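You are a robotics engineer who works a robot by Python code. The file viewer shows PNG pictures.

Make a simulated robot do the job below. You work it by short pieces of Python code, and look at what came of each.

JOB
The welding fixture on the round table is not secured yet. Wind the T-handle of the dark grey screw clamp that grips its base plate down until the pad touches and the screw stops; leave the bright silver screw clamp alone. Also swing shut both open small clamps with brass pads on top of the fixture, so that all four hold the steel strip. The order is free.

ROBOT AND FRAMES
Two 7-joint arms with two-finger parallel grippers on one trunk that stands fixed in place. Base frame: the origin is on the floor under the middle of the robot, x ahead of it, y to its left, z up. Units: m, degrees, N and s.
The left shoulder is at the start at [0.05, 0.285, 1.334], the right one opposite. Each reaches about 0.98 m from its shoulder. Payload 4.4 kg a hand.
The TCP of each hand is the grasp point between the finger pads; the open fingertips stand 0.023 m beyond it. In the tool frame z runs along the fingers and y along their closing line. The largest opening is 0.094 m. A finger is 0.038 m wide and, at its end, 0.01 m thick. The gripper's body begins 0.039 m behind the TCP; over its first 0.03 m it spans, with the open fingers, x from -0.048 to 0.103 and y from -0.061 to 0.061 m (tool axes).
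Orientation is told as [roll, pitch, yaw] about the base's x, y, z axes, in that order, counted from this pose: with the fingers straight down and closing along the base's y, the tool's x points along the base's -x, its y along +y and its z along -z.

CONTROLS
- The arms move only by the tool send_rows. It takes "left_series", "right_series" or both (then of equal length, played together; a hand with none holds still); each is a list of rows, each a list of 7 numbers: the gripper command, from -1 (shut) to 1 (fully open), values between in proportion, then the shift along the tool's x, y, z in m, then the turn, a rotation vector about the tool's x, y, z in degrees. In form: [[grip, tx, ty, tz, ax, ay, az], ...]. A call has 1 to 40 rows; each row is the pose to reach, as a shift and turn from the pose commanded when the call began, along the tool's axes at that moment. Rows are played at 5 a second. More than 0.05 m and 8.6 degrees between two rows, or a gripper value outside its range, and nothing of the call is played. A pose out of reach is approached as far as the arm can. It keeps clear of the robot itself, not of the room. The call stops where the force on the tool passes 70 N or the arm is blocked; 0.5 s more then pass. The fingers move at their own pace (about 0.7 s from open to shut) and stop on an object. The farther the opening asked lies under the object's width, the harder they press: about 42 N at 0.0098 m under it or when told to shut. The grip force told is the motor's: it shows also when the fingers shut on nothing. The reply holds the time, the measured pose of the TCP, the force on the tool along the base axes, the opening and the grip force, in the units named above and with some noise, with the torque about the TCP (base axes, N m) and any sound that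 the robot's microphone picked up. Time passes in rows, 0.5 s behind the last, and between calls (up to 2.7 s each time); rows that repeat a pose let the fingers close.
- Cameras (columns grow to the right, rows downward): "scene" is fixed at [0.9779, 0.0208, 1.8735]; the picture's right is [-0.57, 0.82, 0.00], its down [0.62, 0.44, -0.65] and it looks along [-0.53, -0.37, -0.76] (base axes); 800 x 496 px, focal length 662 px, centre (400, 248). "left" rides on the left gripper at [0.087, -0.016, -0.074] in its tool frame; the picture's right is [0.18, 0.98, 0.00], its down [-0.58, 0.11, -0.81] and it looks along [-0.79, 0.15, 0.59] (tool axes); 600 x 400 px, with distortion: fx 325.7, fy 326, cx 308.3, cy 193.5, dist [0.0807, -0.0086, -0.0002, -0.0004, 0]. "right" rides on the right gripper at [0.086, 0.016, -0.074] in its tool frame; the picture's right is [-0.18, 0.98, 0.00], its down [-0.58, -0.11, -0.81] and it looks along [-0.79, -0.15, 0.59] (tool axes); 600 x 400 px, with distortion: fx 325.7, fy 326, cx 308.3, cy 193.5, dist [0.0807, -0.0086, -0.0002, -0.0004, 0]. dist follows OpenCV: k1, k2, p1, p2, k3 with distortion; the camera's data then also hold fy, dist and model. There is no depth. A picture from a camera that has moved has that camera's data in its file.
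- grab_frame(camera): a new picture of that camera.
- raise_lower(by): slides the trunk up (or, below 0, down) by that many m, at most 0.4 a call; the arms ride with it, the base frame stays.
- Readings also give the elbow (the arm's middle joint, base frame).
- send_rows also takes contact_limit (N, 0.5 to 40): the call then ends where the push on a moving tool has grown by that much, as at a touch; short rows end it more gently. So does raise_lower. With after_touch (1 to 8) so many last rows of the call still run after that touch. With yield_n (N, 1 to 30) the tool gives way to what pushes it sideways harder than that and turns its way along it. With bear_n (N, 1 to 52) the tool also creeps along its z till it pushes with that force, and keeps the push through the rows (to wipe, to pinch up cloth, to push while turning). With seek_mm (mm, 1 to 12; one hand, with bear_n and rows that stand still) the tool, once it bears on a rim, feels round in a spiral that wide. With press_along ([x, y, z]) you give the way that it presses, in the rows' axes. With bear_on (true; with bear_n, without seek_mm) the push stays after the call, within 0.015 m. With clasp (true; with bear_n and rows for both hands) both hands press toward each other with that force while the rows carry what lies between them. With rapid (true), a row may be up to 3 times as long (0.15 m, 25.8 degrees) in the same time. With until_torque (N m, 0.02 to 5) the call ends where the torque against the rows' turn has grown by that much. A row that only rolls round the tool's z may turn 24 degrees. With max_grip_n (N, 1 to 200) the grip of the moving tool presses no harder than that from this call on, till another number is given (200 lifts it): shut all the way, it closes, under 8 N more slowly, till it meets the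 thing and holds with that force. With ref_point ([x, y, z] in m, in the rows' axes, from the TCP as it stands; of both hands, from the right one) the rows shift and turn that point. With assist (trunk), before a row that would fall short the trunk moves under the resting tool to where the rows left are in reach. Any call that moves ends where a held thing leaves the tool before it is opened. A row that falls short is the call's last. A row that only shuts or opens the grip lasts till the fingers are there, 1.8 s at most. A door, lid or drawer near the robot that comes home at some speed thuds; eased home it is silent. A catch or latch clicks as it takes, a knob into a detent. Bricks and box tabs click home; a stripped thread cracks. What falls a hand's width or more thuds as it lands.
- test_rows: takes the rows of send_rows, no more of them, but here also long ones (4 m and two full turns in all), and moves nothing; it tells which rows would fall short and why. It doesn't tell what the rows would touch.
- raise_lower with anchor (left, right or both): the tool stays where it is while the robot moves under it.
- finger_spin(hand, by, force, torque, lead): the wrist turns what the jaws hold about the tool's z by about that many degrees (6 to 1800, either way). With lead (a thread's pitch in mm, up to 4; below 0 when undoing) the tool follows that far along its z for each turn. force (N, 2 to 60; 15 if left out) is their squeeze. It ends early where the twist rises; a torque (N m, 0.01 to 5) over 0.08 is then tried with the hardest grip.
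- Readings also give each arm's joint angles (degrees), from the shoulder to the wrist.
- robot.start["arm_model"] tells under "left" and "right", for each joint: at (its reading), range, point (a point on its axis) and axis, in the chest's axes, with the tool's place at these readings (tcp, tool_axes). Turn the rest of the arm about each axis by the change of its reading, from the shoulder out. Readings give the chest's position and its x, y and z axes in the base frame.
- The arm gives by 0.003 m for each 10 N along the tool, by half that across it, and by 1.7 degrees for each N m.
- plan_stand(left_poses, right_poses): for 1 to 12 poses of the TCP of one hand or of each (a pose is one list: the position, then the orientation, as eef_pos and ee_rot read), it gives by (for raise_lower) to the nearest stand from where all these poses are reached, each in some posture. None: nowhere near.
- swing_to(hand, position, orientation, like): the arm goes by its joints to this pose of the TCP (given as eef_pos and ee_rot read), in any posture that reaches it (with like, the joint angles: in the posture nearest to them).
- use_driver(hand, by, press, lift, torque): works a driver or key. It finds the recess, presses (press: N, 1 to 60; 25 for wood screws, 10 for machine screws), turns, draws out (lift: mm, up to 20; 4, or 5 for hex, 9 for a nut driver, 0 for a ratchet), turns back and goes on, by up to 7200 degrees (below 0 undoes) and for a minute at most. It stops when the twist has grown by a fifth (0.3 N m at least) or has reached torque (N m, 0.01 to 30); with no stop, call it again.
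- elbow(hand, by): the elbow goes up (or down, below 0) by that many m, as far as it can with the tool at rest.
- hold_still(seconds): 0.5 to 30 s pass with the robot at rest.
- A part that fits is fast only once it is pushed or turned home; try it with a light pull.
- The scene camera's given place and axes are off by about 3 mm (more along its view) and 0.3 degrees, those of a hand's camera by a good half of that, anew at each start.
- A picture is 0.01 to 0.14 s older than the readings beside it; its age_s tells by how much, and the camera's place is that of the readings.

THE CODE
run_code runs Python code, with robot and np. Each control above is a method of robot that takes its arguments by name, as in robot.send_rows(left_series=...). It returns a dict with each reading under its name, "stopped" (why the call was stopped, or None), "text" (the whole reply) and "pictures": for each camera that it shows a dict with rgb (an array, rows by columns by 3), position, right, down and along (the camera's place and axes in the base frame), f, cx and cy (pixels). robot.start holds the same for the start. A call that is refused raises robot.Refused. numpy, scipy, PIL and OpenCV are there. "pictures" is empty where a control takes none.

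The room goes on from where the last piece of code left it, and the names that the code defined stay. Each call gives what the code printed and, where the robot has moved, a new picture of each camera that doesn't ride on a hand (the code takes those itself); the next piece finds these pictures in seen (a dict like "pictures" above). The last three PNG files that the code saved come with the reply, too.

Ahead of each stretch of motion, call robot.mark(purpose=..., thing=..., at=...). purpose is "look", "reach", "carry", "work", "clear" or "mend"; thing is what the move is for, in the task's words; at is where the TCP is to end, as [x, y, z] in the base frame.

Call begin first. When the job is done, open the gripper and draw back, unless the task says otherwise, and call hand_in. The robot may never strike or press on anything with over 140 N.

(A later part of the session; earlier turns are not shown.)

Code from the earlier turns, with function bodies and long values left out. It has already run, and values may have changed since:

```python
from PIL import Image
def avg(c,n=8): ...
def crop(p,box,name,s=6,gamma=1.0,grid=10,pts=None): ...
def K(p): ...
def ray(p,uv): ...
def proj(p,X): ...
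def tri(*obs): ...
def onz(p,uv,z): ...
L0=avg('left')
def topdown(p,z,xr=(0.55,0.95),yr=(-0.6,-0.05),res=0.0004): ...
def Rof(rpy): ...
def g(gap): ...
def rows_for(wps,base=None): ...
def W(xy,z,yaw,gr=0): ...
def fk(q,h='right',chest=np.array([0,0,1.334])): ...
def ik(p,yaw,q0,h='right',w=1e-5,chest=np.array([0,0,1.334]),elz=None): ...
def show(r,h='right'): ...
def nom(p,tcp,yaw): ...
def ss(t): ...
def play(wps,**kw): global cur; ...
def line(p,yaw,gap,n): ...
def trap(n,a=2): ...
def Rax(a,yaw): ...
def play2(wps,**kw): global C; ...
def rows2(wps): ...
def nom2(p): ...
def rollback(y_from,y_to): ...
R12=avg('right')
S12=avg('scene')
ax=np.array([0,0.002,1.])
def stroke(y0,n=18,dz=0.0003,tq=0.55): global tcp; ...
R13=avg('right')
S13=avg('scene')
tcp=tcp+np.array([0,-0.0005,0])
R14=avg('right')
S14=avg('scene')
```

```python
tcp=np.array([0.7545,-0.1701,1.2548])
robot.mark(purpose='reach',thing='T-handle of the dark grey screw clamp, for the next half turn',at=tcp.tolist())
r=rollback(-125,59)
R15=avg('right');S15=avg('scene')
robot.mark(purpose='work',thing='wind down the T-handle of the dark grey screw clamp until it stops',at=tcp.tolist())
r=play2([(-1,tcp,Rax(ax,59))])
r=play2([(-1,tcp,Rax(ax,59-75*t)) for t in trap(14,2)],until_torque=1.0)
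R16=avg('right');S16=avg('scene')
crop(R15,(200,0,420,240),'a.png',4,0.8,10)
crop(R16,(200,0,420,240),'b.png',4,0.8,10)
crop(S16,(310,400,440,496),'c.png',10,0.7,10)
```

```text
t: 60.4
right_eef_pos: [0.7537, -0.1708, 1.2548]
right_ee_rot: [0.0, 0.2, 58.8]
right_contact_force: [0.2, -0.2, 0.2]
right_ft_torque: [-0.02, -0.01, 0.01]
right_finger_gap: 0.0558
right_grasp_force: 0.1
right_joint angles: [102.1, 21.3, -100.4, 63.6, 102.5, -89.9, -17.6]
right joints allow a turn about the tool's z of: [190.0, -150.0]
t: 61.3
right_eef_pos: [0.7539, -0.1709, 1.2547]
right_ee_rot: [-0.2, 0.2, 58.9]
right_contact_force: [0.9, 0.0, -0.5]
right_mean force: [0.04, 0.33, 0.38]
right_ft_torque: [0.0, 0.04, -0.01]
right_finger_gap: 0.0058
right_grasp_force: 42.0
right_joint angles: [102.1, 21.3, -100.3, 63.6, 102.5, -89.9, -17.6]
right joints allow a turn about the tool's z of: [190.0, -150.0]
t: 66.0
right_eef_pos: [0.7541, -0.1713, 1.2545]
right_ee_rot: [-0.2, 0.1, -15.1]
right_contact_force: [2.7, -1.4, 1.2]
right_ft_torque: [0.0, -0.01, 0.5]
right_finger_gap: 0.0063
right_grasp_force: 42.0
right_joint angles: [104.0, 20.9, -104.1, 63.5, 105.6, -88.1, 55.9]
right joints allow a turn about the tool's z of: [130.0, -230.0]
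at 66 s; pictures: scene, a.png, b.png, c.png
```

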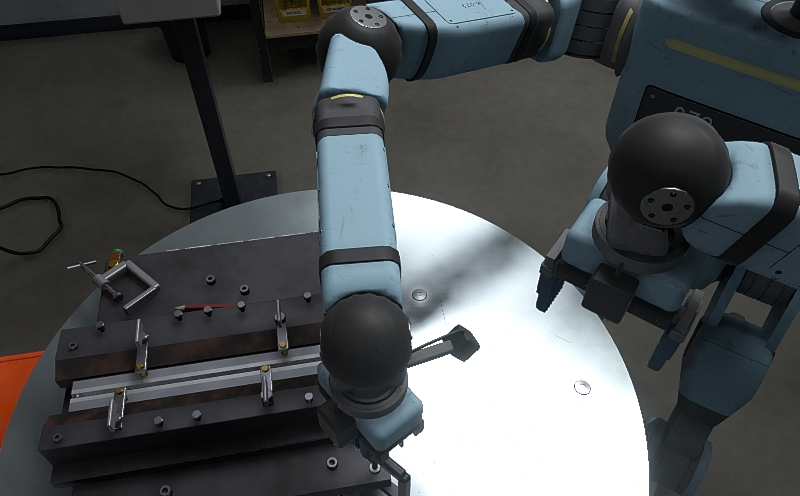

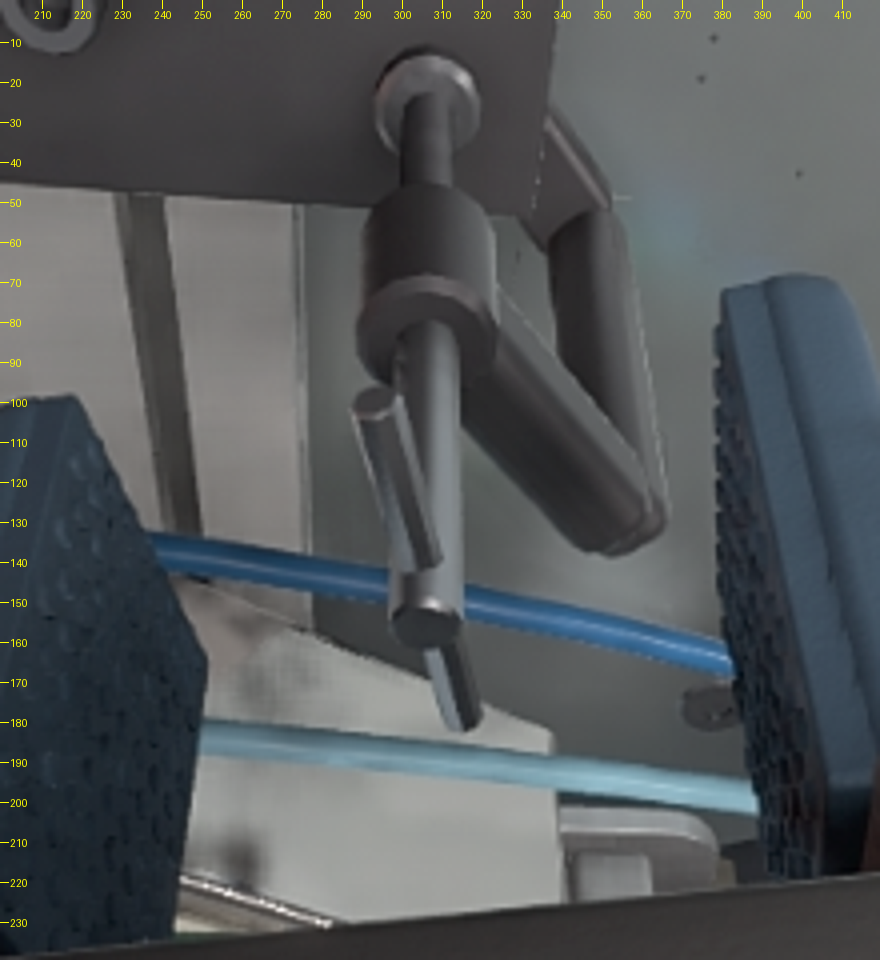

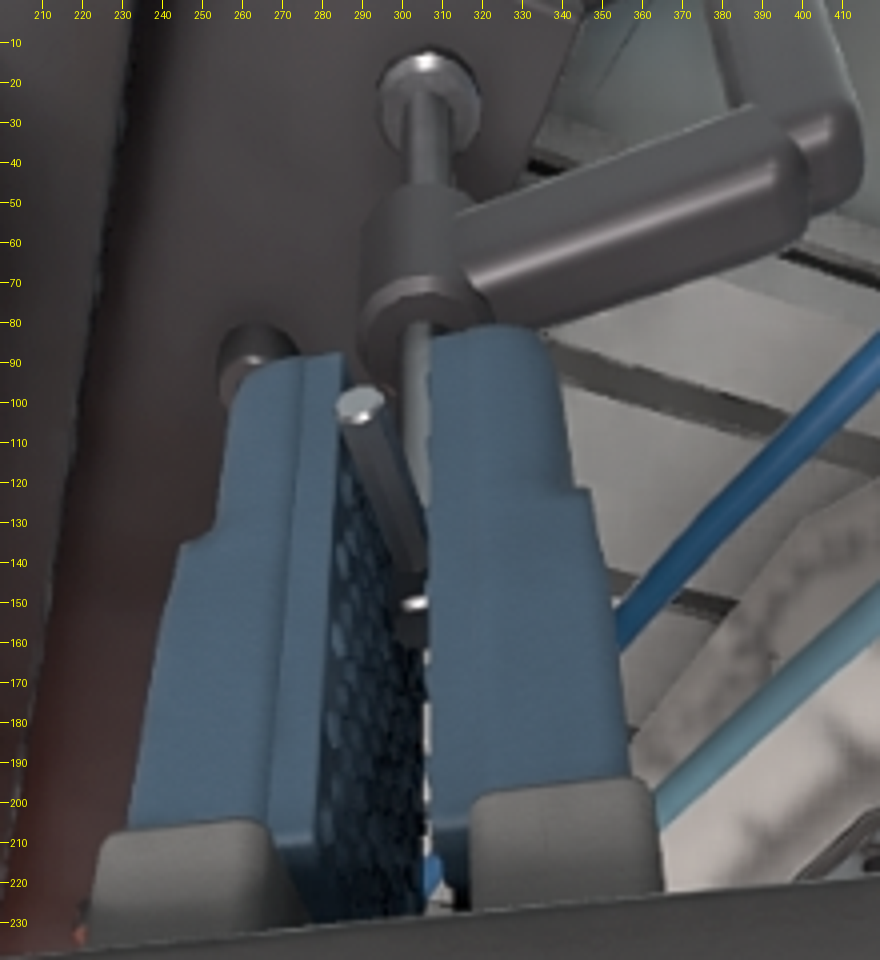

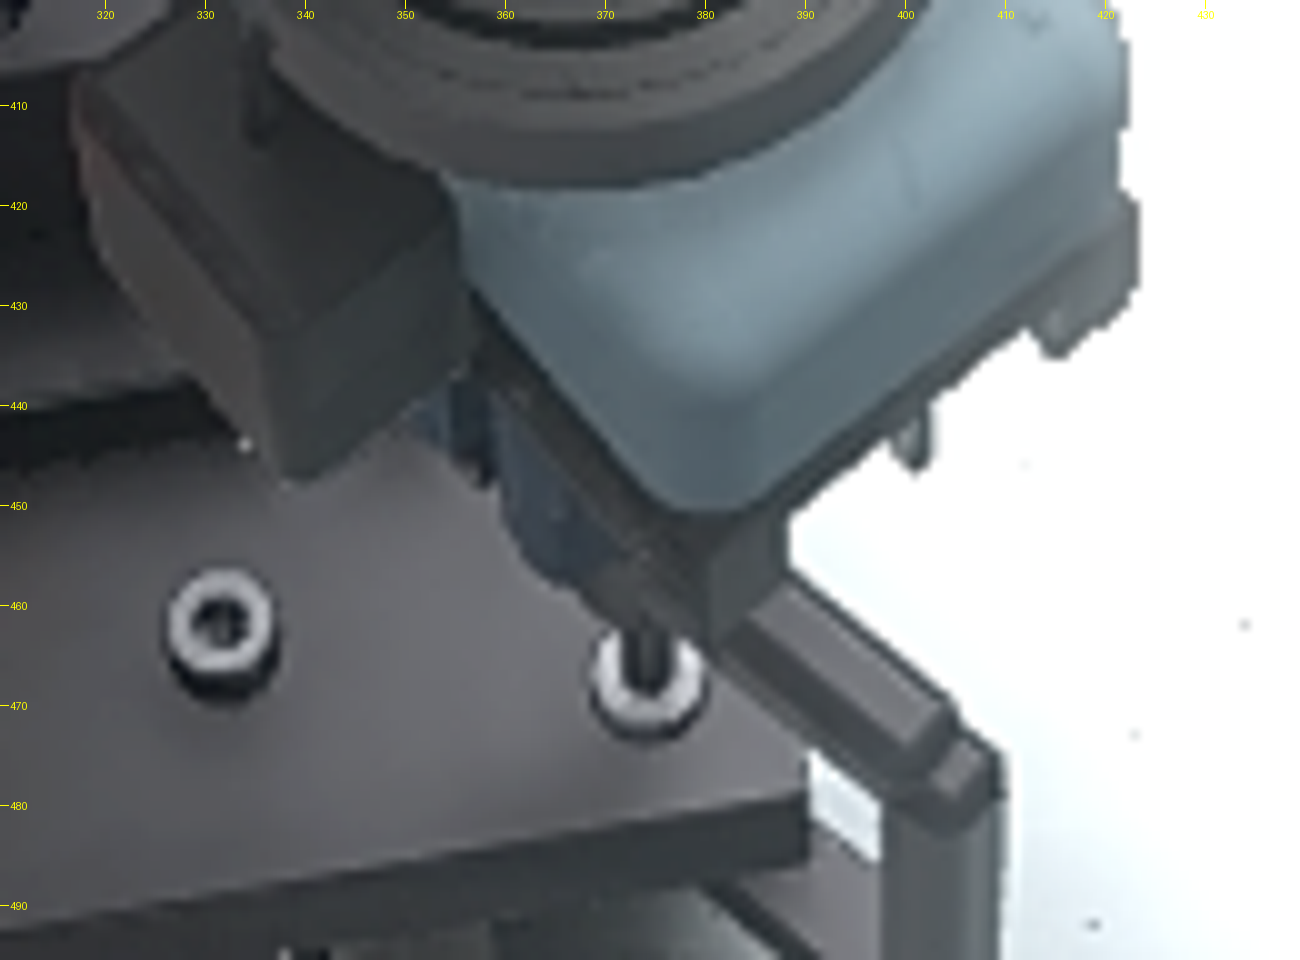

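```python
crop(R15,(280,0,380,90),'a.png',11,0.7,5)
crop(R16,(270,0,440,100),'b.png',8,0.7,10)
L16=avg('left')
def strip(ps,box,s,name,gamma=0.7):
    ims=[]
    for p in ps:
        crop(p,box,'/tmp/t.bmp',s,gamma,10);ims.append(np.array(Image.open('/tmp/t.bmp')))
    Image.fromarray(np.hstack(ims)).save(name)
strip([L0,L16],(140,30,210,110),11,'c.png')
print(L0['position'],L16['position'])
```

```text
[ 0.5164 -0.0385  1.4816] [ 0.5167 -0.0387  1.4815]
at 66 s; pictures: a.png, b.png, c.png
```

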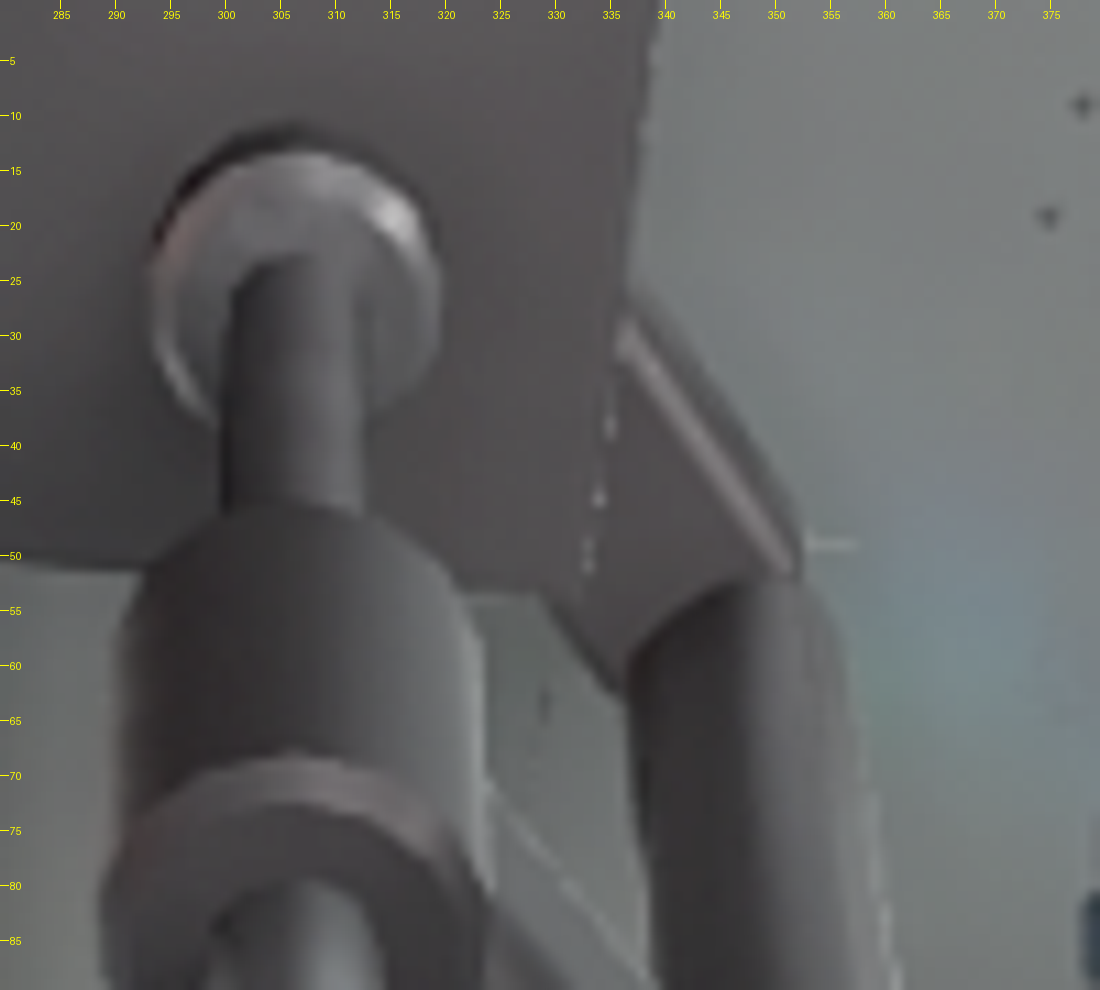

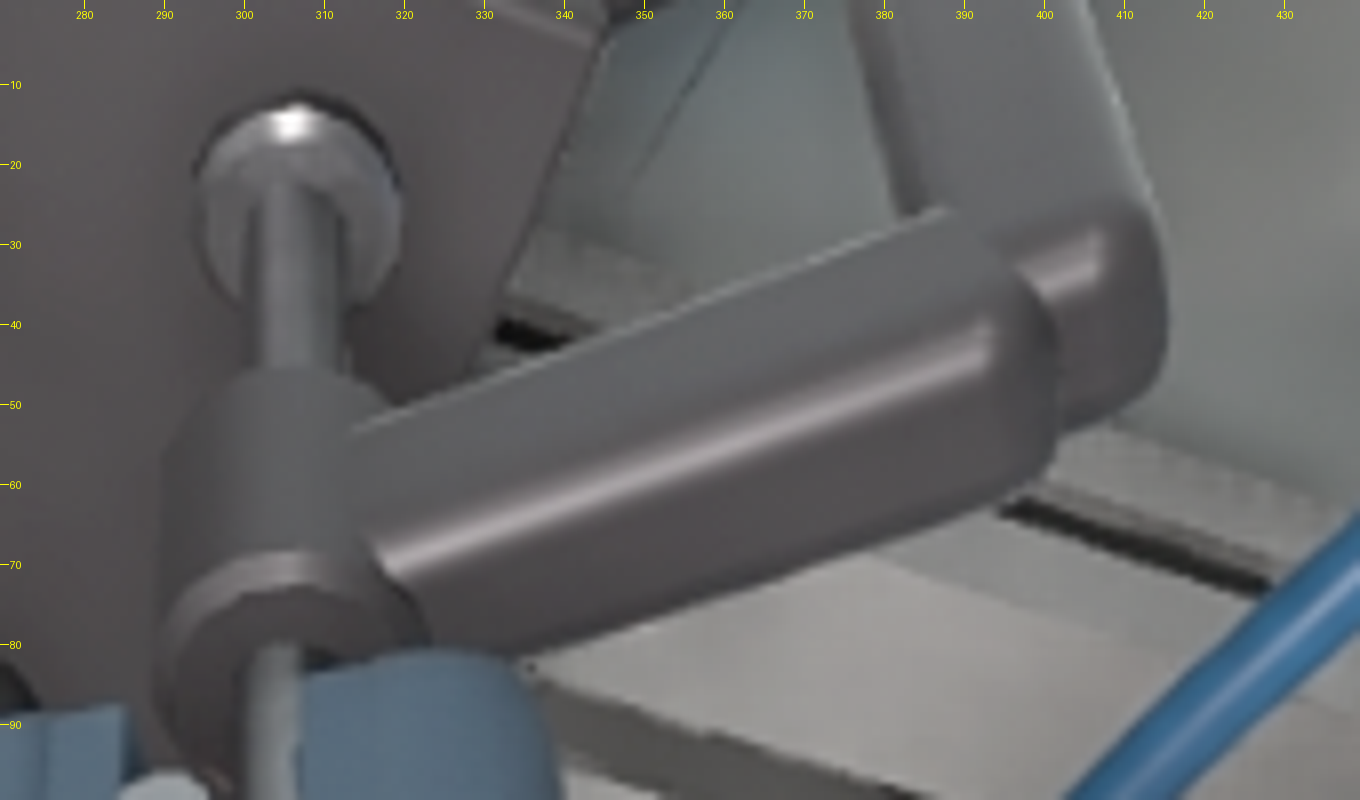

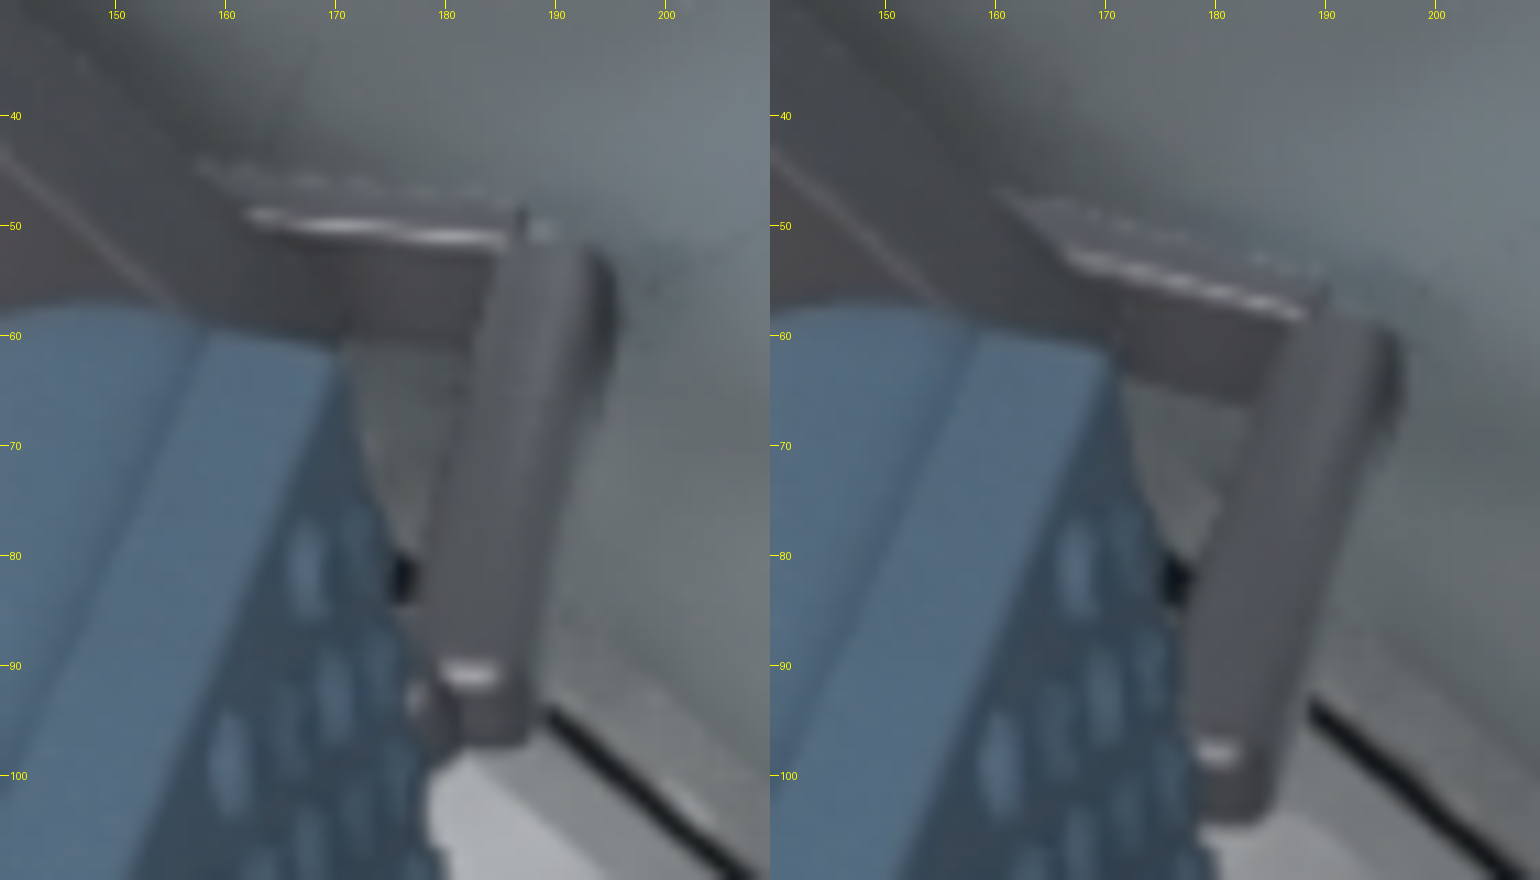

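```python
r=robot.hold_still(seconds=0.5);print(r['t'],r['right_ft_torque'],r['right_ee_rot'],r['right_finger_gap'])
t0=r['right_ft_torque'][2]
r=play2([(-1,tcp,Rax(ax,-16-105*t)) for t in trap(19,2)],until_torque=float(max(0.3,1.0-t0)))
R17=avg('right');S17=avg('scene');L17=avg('left')
crop(R17,(200,0,420,240),'a.png',5,0.8,10)
strip([L16,L17],(140,30,210,110),11,'b.png')
crop(S17,(310,400,440,496),'c.png',10,0.7,10)
```

```text
66.6 [0.0, -0.05, 0.5] [-0.2, 0.1, -15.2] 0.0063
STOPPED
t: 73.4
right_eef_pos: [0.7538, -0.1718, 1.2545]
right_ee_rot: [0.1, 0.1, -118.7]
right_contact_force: [-0.2, -0.2, -0.5]
right_ft_torque: [0.08, -0.04, 0.4]
right_finger_gap: 0.0062
right_grasp_force: 42.1
right_joint angles: [107.7, 20.0, -111.4, 63.9, 111.6, -84.1, 158.3]
right joints allow a turn about the tool's z of: [10.0, -330.0]
stopped in row 19 (right hand): the torque grew by the amount asked; the commanded pose is now the measured one
at 73 s; pictures: scene, a.png, b.png, c.png
```

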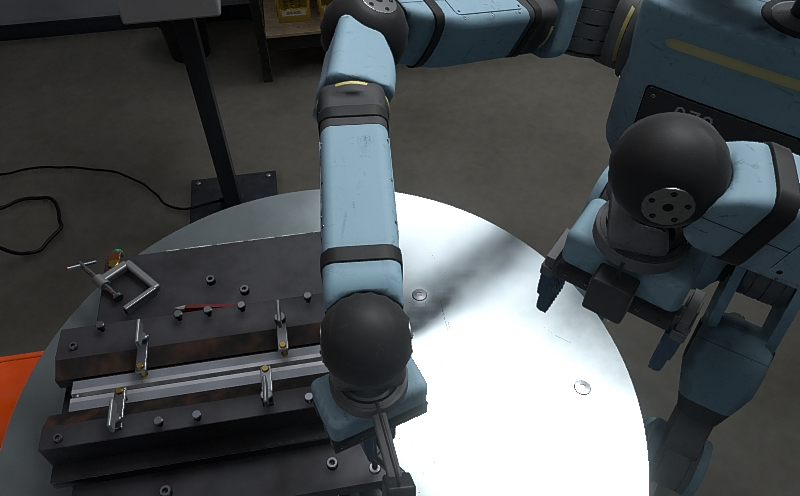

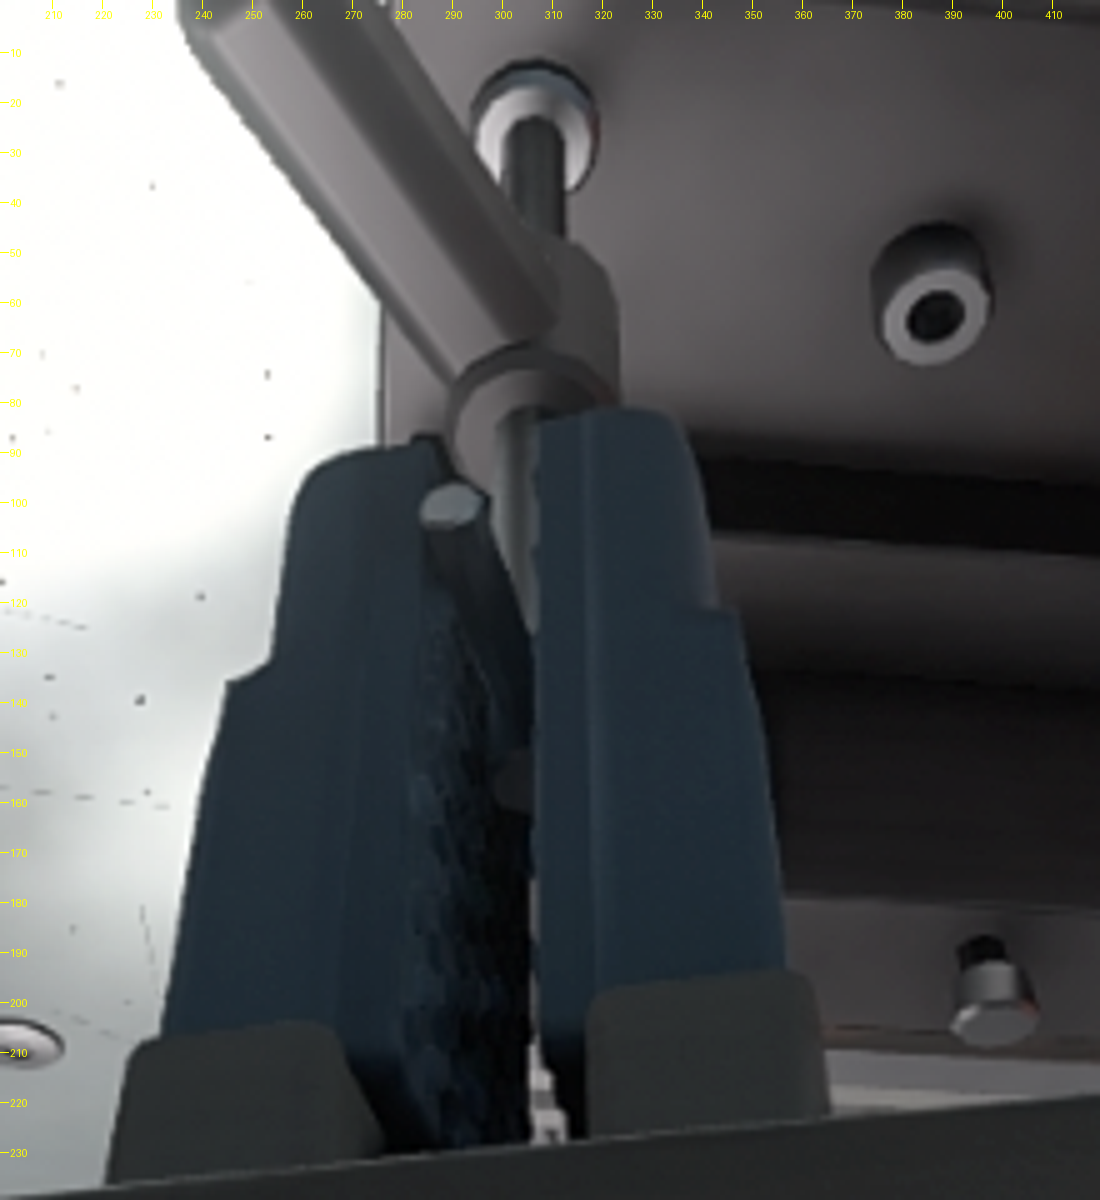

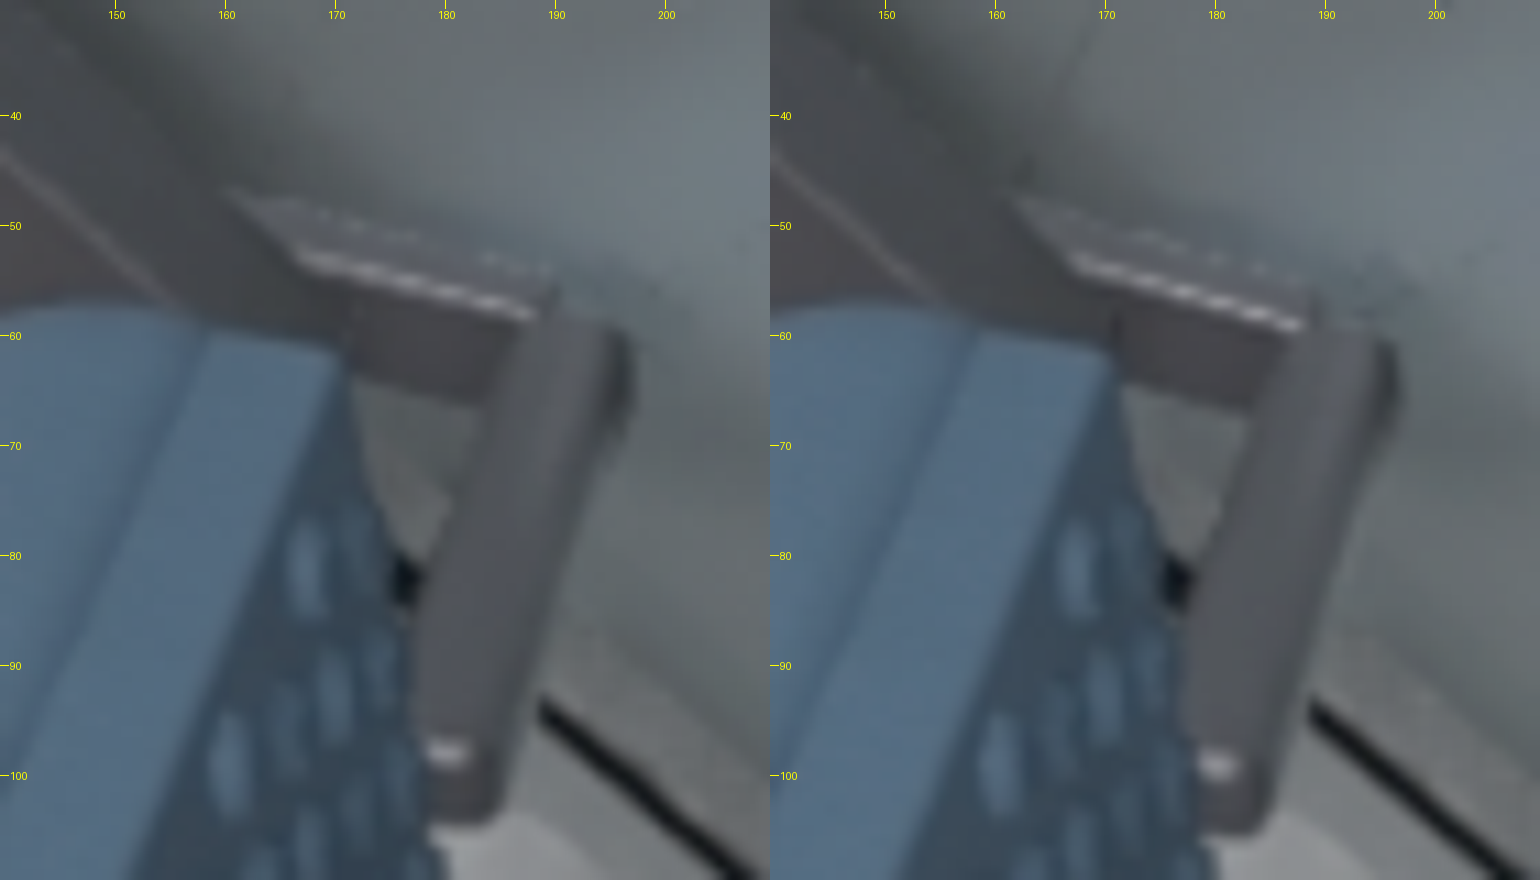

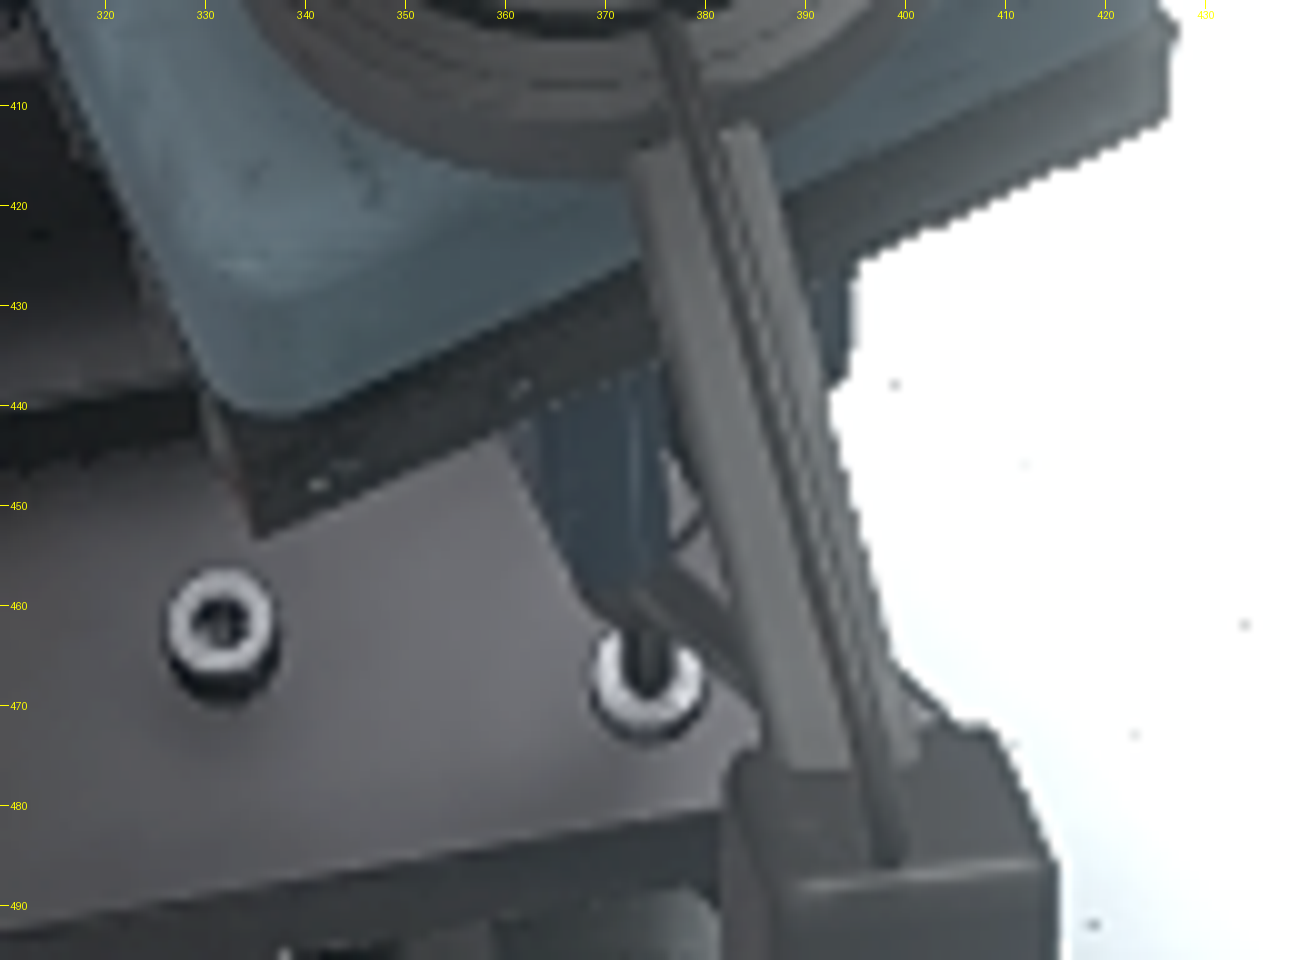

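```python
C=dict(p=tcp+np.array([-0.0002,-0.0005,0]),R=Rax(ax,-118.7));tcp=C['p'].copy()
r=play2([(-1,tcp,Rax(ax,-118.7-1.5*(i+1))) for i in range(7)],until_torque=0.8)
R18=avg('right');S18=avg('scene');L18=avg('left')
strip([R17,R18],(220,0,400,180),4,'a.png',0.8)
strip([L17,L18],(140,30,210,110),11,'b.png')
```

```text
t: 76.3
right_eef_pos: [0.7538, -0.1718, 1.2544]
right_ee_rot: [0.1, 0.1, -127.9]
right_contact_force: [0.3, -0.1, -0.6]
right_ft_torque: [-0.01, -0.03, 1.07]
right_finger_gap: 0.0062
right_grasp_force: 42.3
right_joint angles: [107.8, 20.0, -111.7, 63.9, 111.8, -84.0, 167.5]
right joints allow a turn about the tool's z of: [0.0, -340.0]
at 76 s; pictures: scene, a.png, b.png
```

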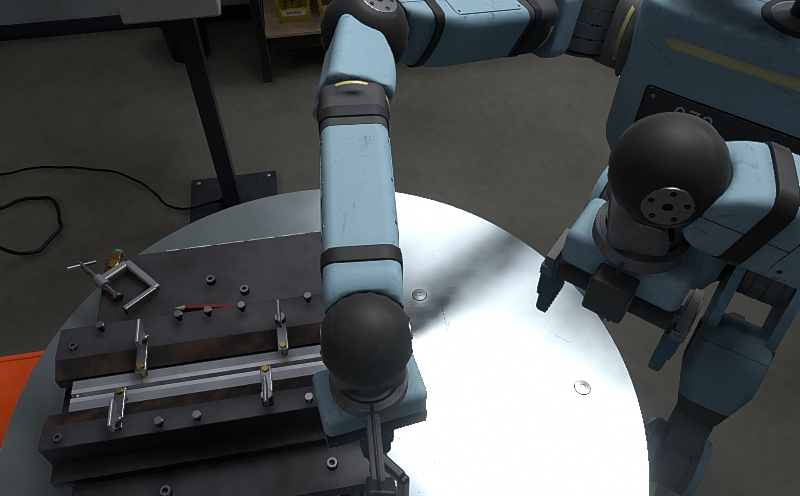

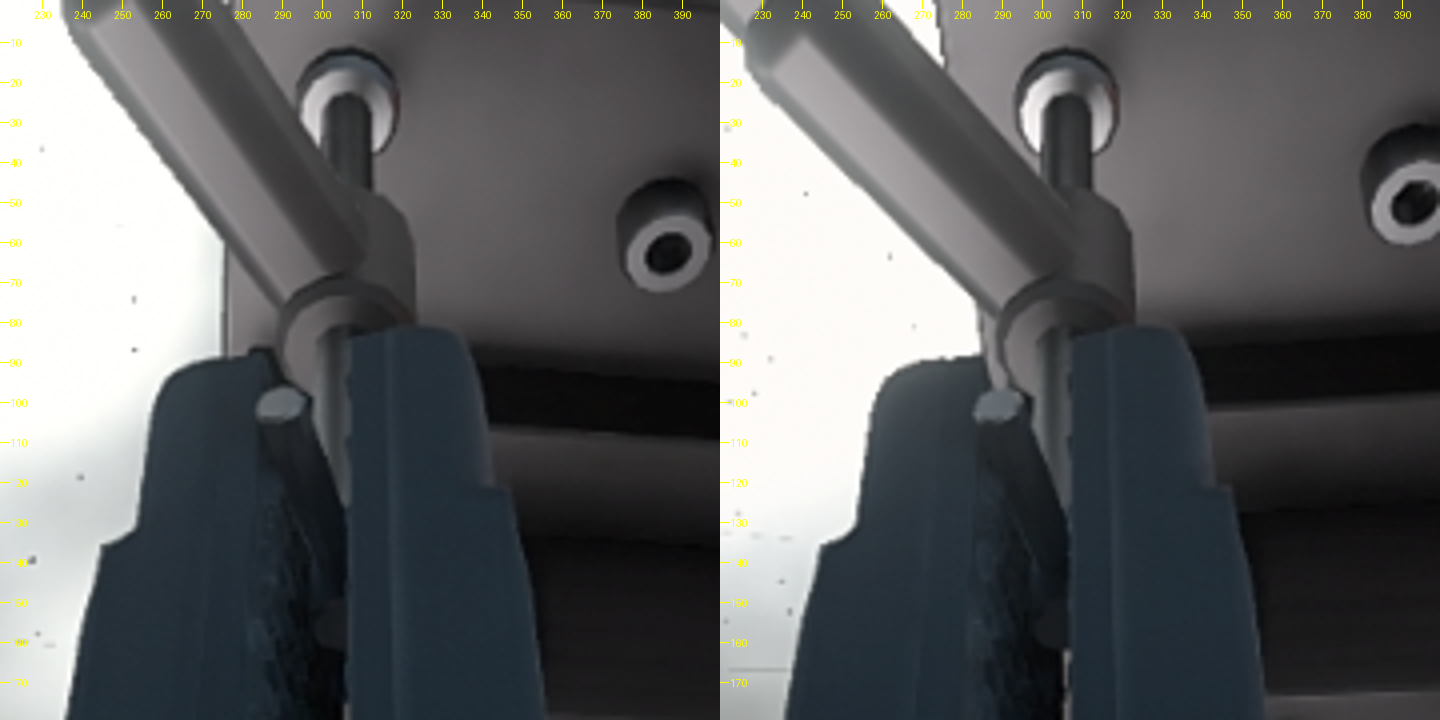

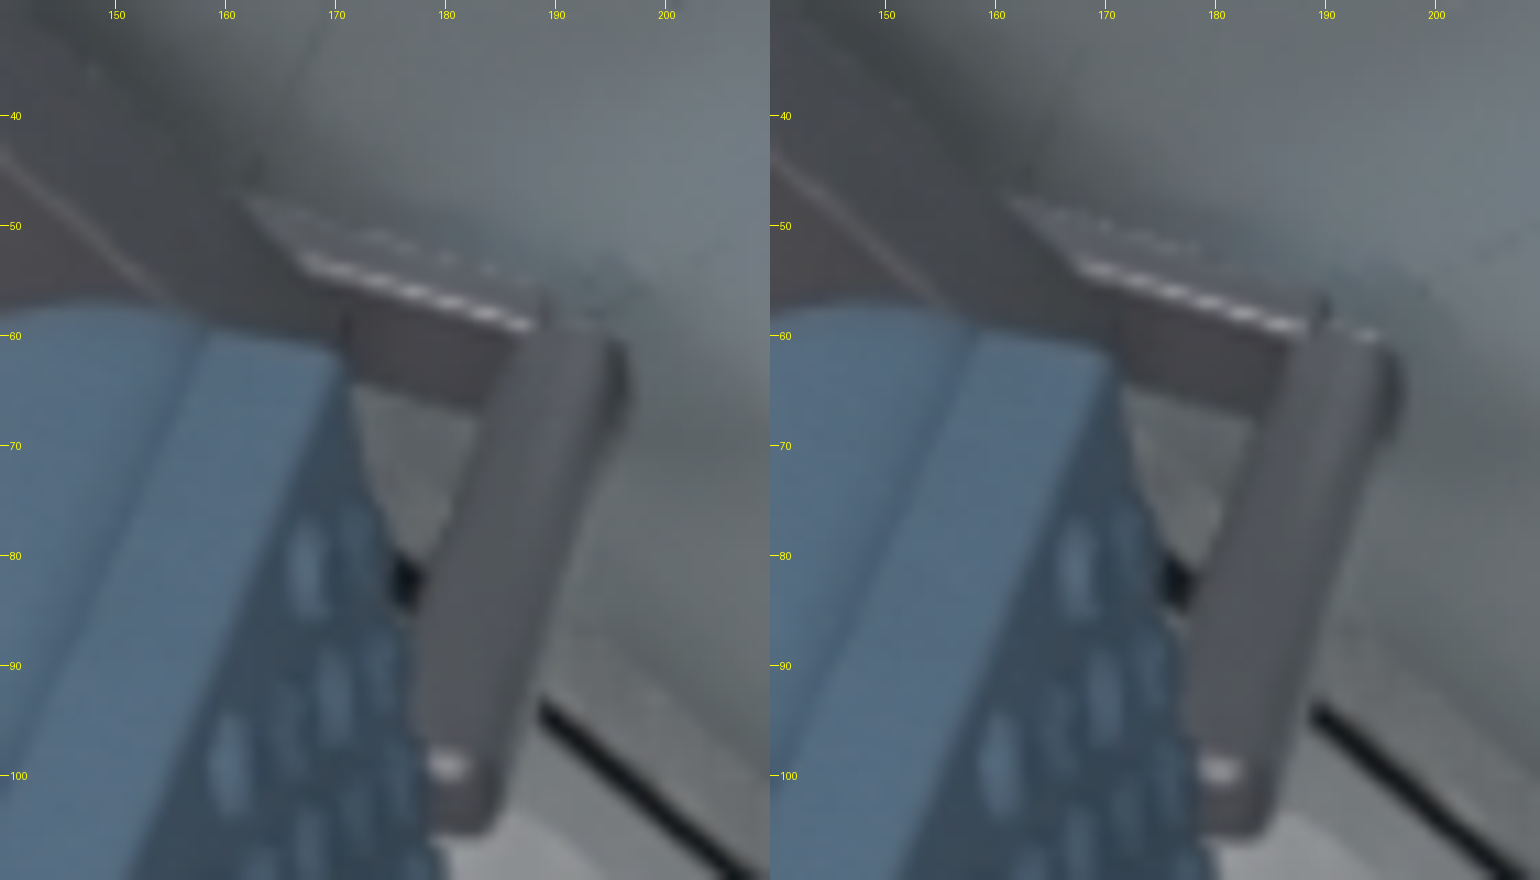

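```python
robot.mark(purpose='reach',thing='T-handle of the dark grey screw clamp, for the last stroke',at=tcp.tolist())
r=rollback(-128,56)
R19=avg('right')
robot.mark(purpose='work',thing='wind down the T-handle of the dark grey screw clamp until it stops',at=tcp.tolist())
r=play2([(-1,tcp,Rax(ax,56))])
r=play2([(-1,tcp,Rax(ax,56-110*t)) for t in trap(22,2)],until_torque=1.5)
R20=avg('right');S20=avg('scene');L20=avg('left')
strip([R19,R20],(220,0,420,200),4,'a.png',0.8)
strip([L18,L20],(140,30,210,110),11,'b.png')
crop(S20,(310,400,440,496),'c.png',10,0.7,10)
```

```text
t: 78.9
right_eef_pos: [0.7542, -0.1718, 1.2544]
right_ee_rot: [0.0, -0.2, 55.6]
right_contact_force: [1.0, -0.8, 0.5]
right_ft_torque: [-0.01, -0.01, 0.01]
right_finger_gap: 0.0556
right_grasp_force: 0.0
right_joint angles: [101.6, 21.6, -99.7, 63.9, 102.1, -89.7, -14.3]
right joints allow a turn about the tool's z of: [190.0, -150.0]
t: 79.6
right_eef_pos: [0.754, -0.1715, 1.255]
right_ee_rot: [-0.1, -0.2, 55.5]
right_contact_force: [-0.7, 0.7, 0.1]
right_mean force: [0.01, -0.02, 0.09]
right_ft_torque: [0.07, -0.09, -0.01]
right_finger_gap: 0.0055
right_grasp_force: 42.1
right_joint angles: [101.6, 21.6, -99.6, 63.9, 102.0, -89.8, -14.2]
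right joints allow a turn about the tool's z of: [190.0, -150.0]
t: 87.0
right_eef_pos: [0.7539, -0.1715, 1.2546]
right_ee_rot: [0.1, -0.4, -52.6]
right_contact_force: [0.7, -1.4, 0.3]
right_ft_torque: [-0.06, 0.01, 1.0]
right_finger_gap: 0.0066
right_grasp_force: 41.9
right_joint angles: [105.0, 20.9, -106.0, 64.0, 106.8, -86.7, 93.4]
right joints allow a turn about the tool's z of: [80.0, -260.0]
at 87 s; pictures: scene, a.png, b.png, c.png
```

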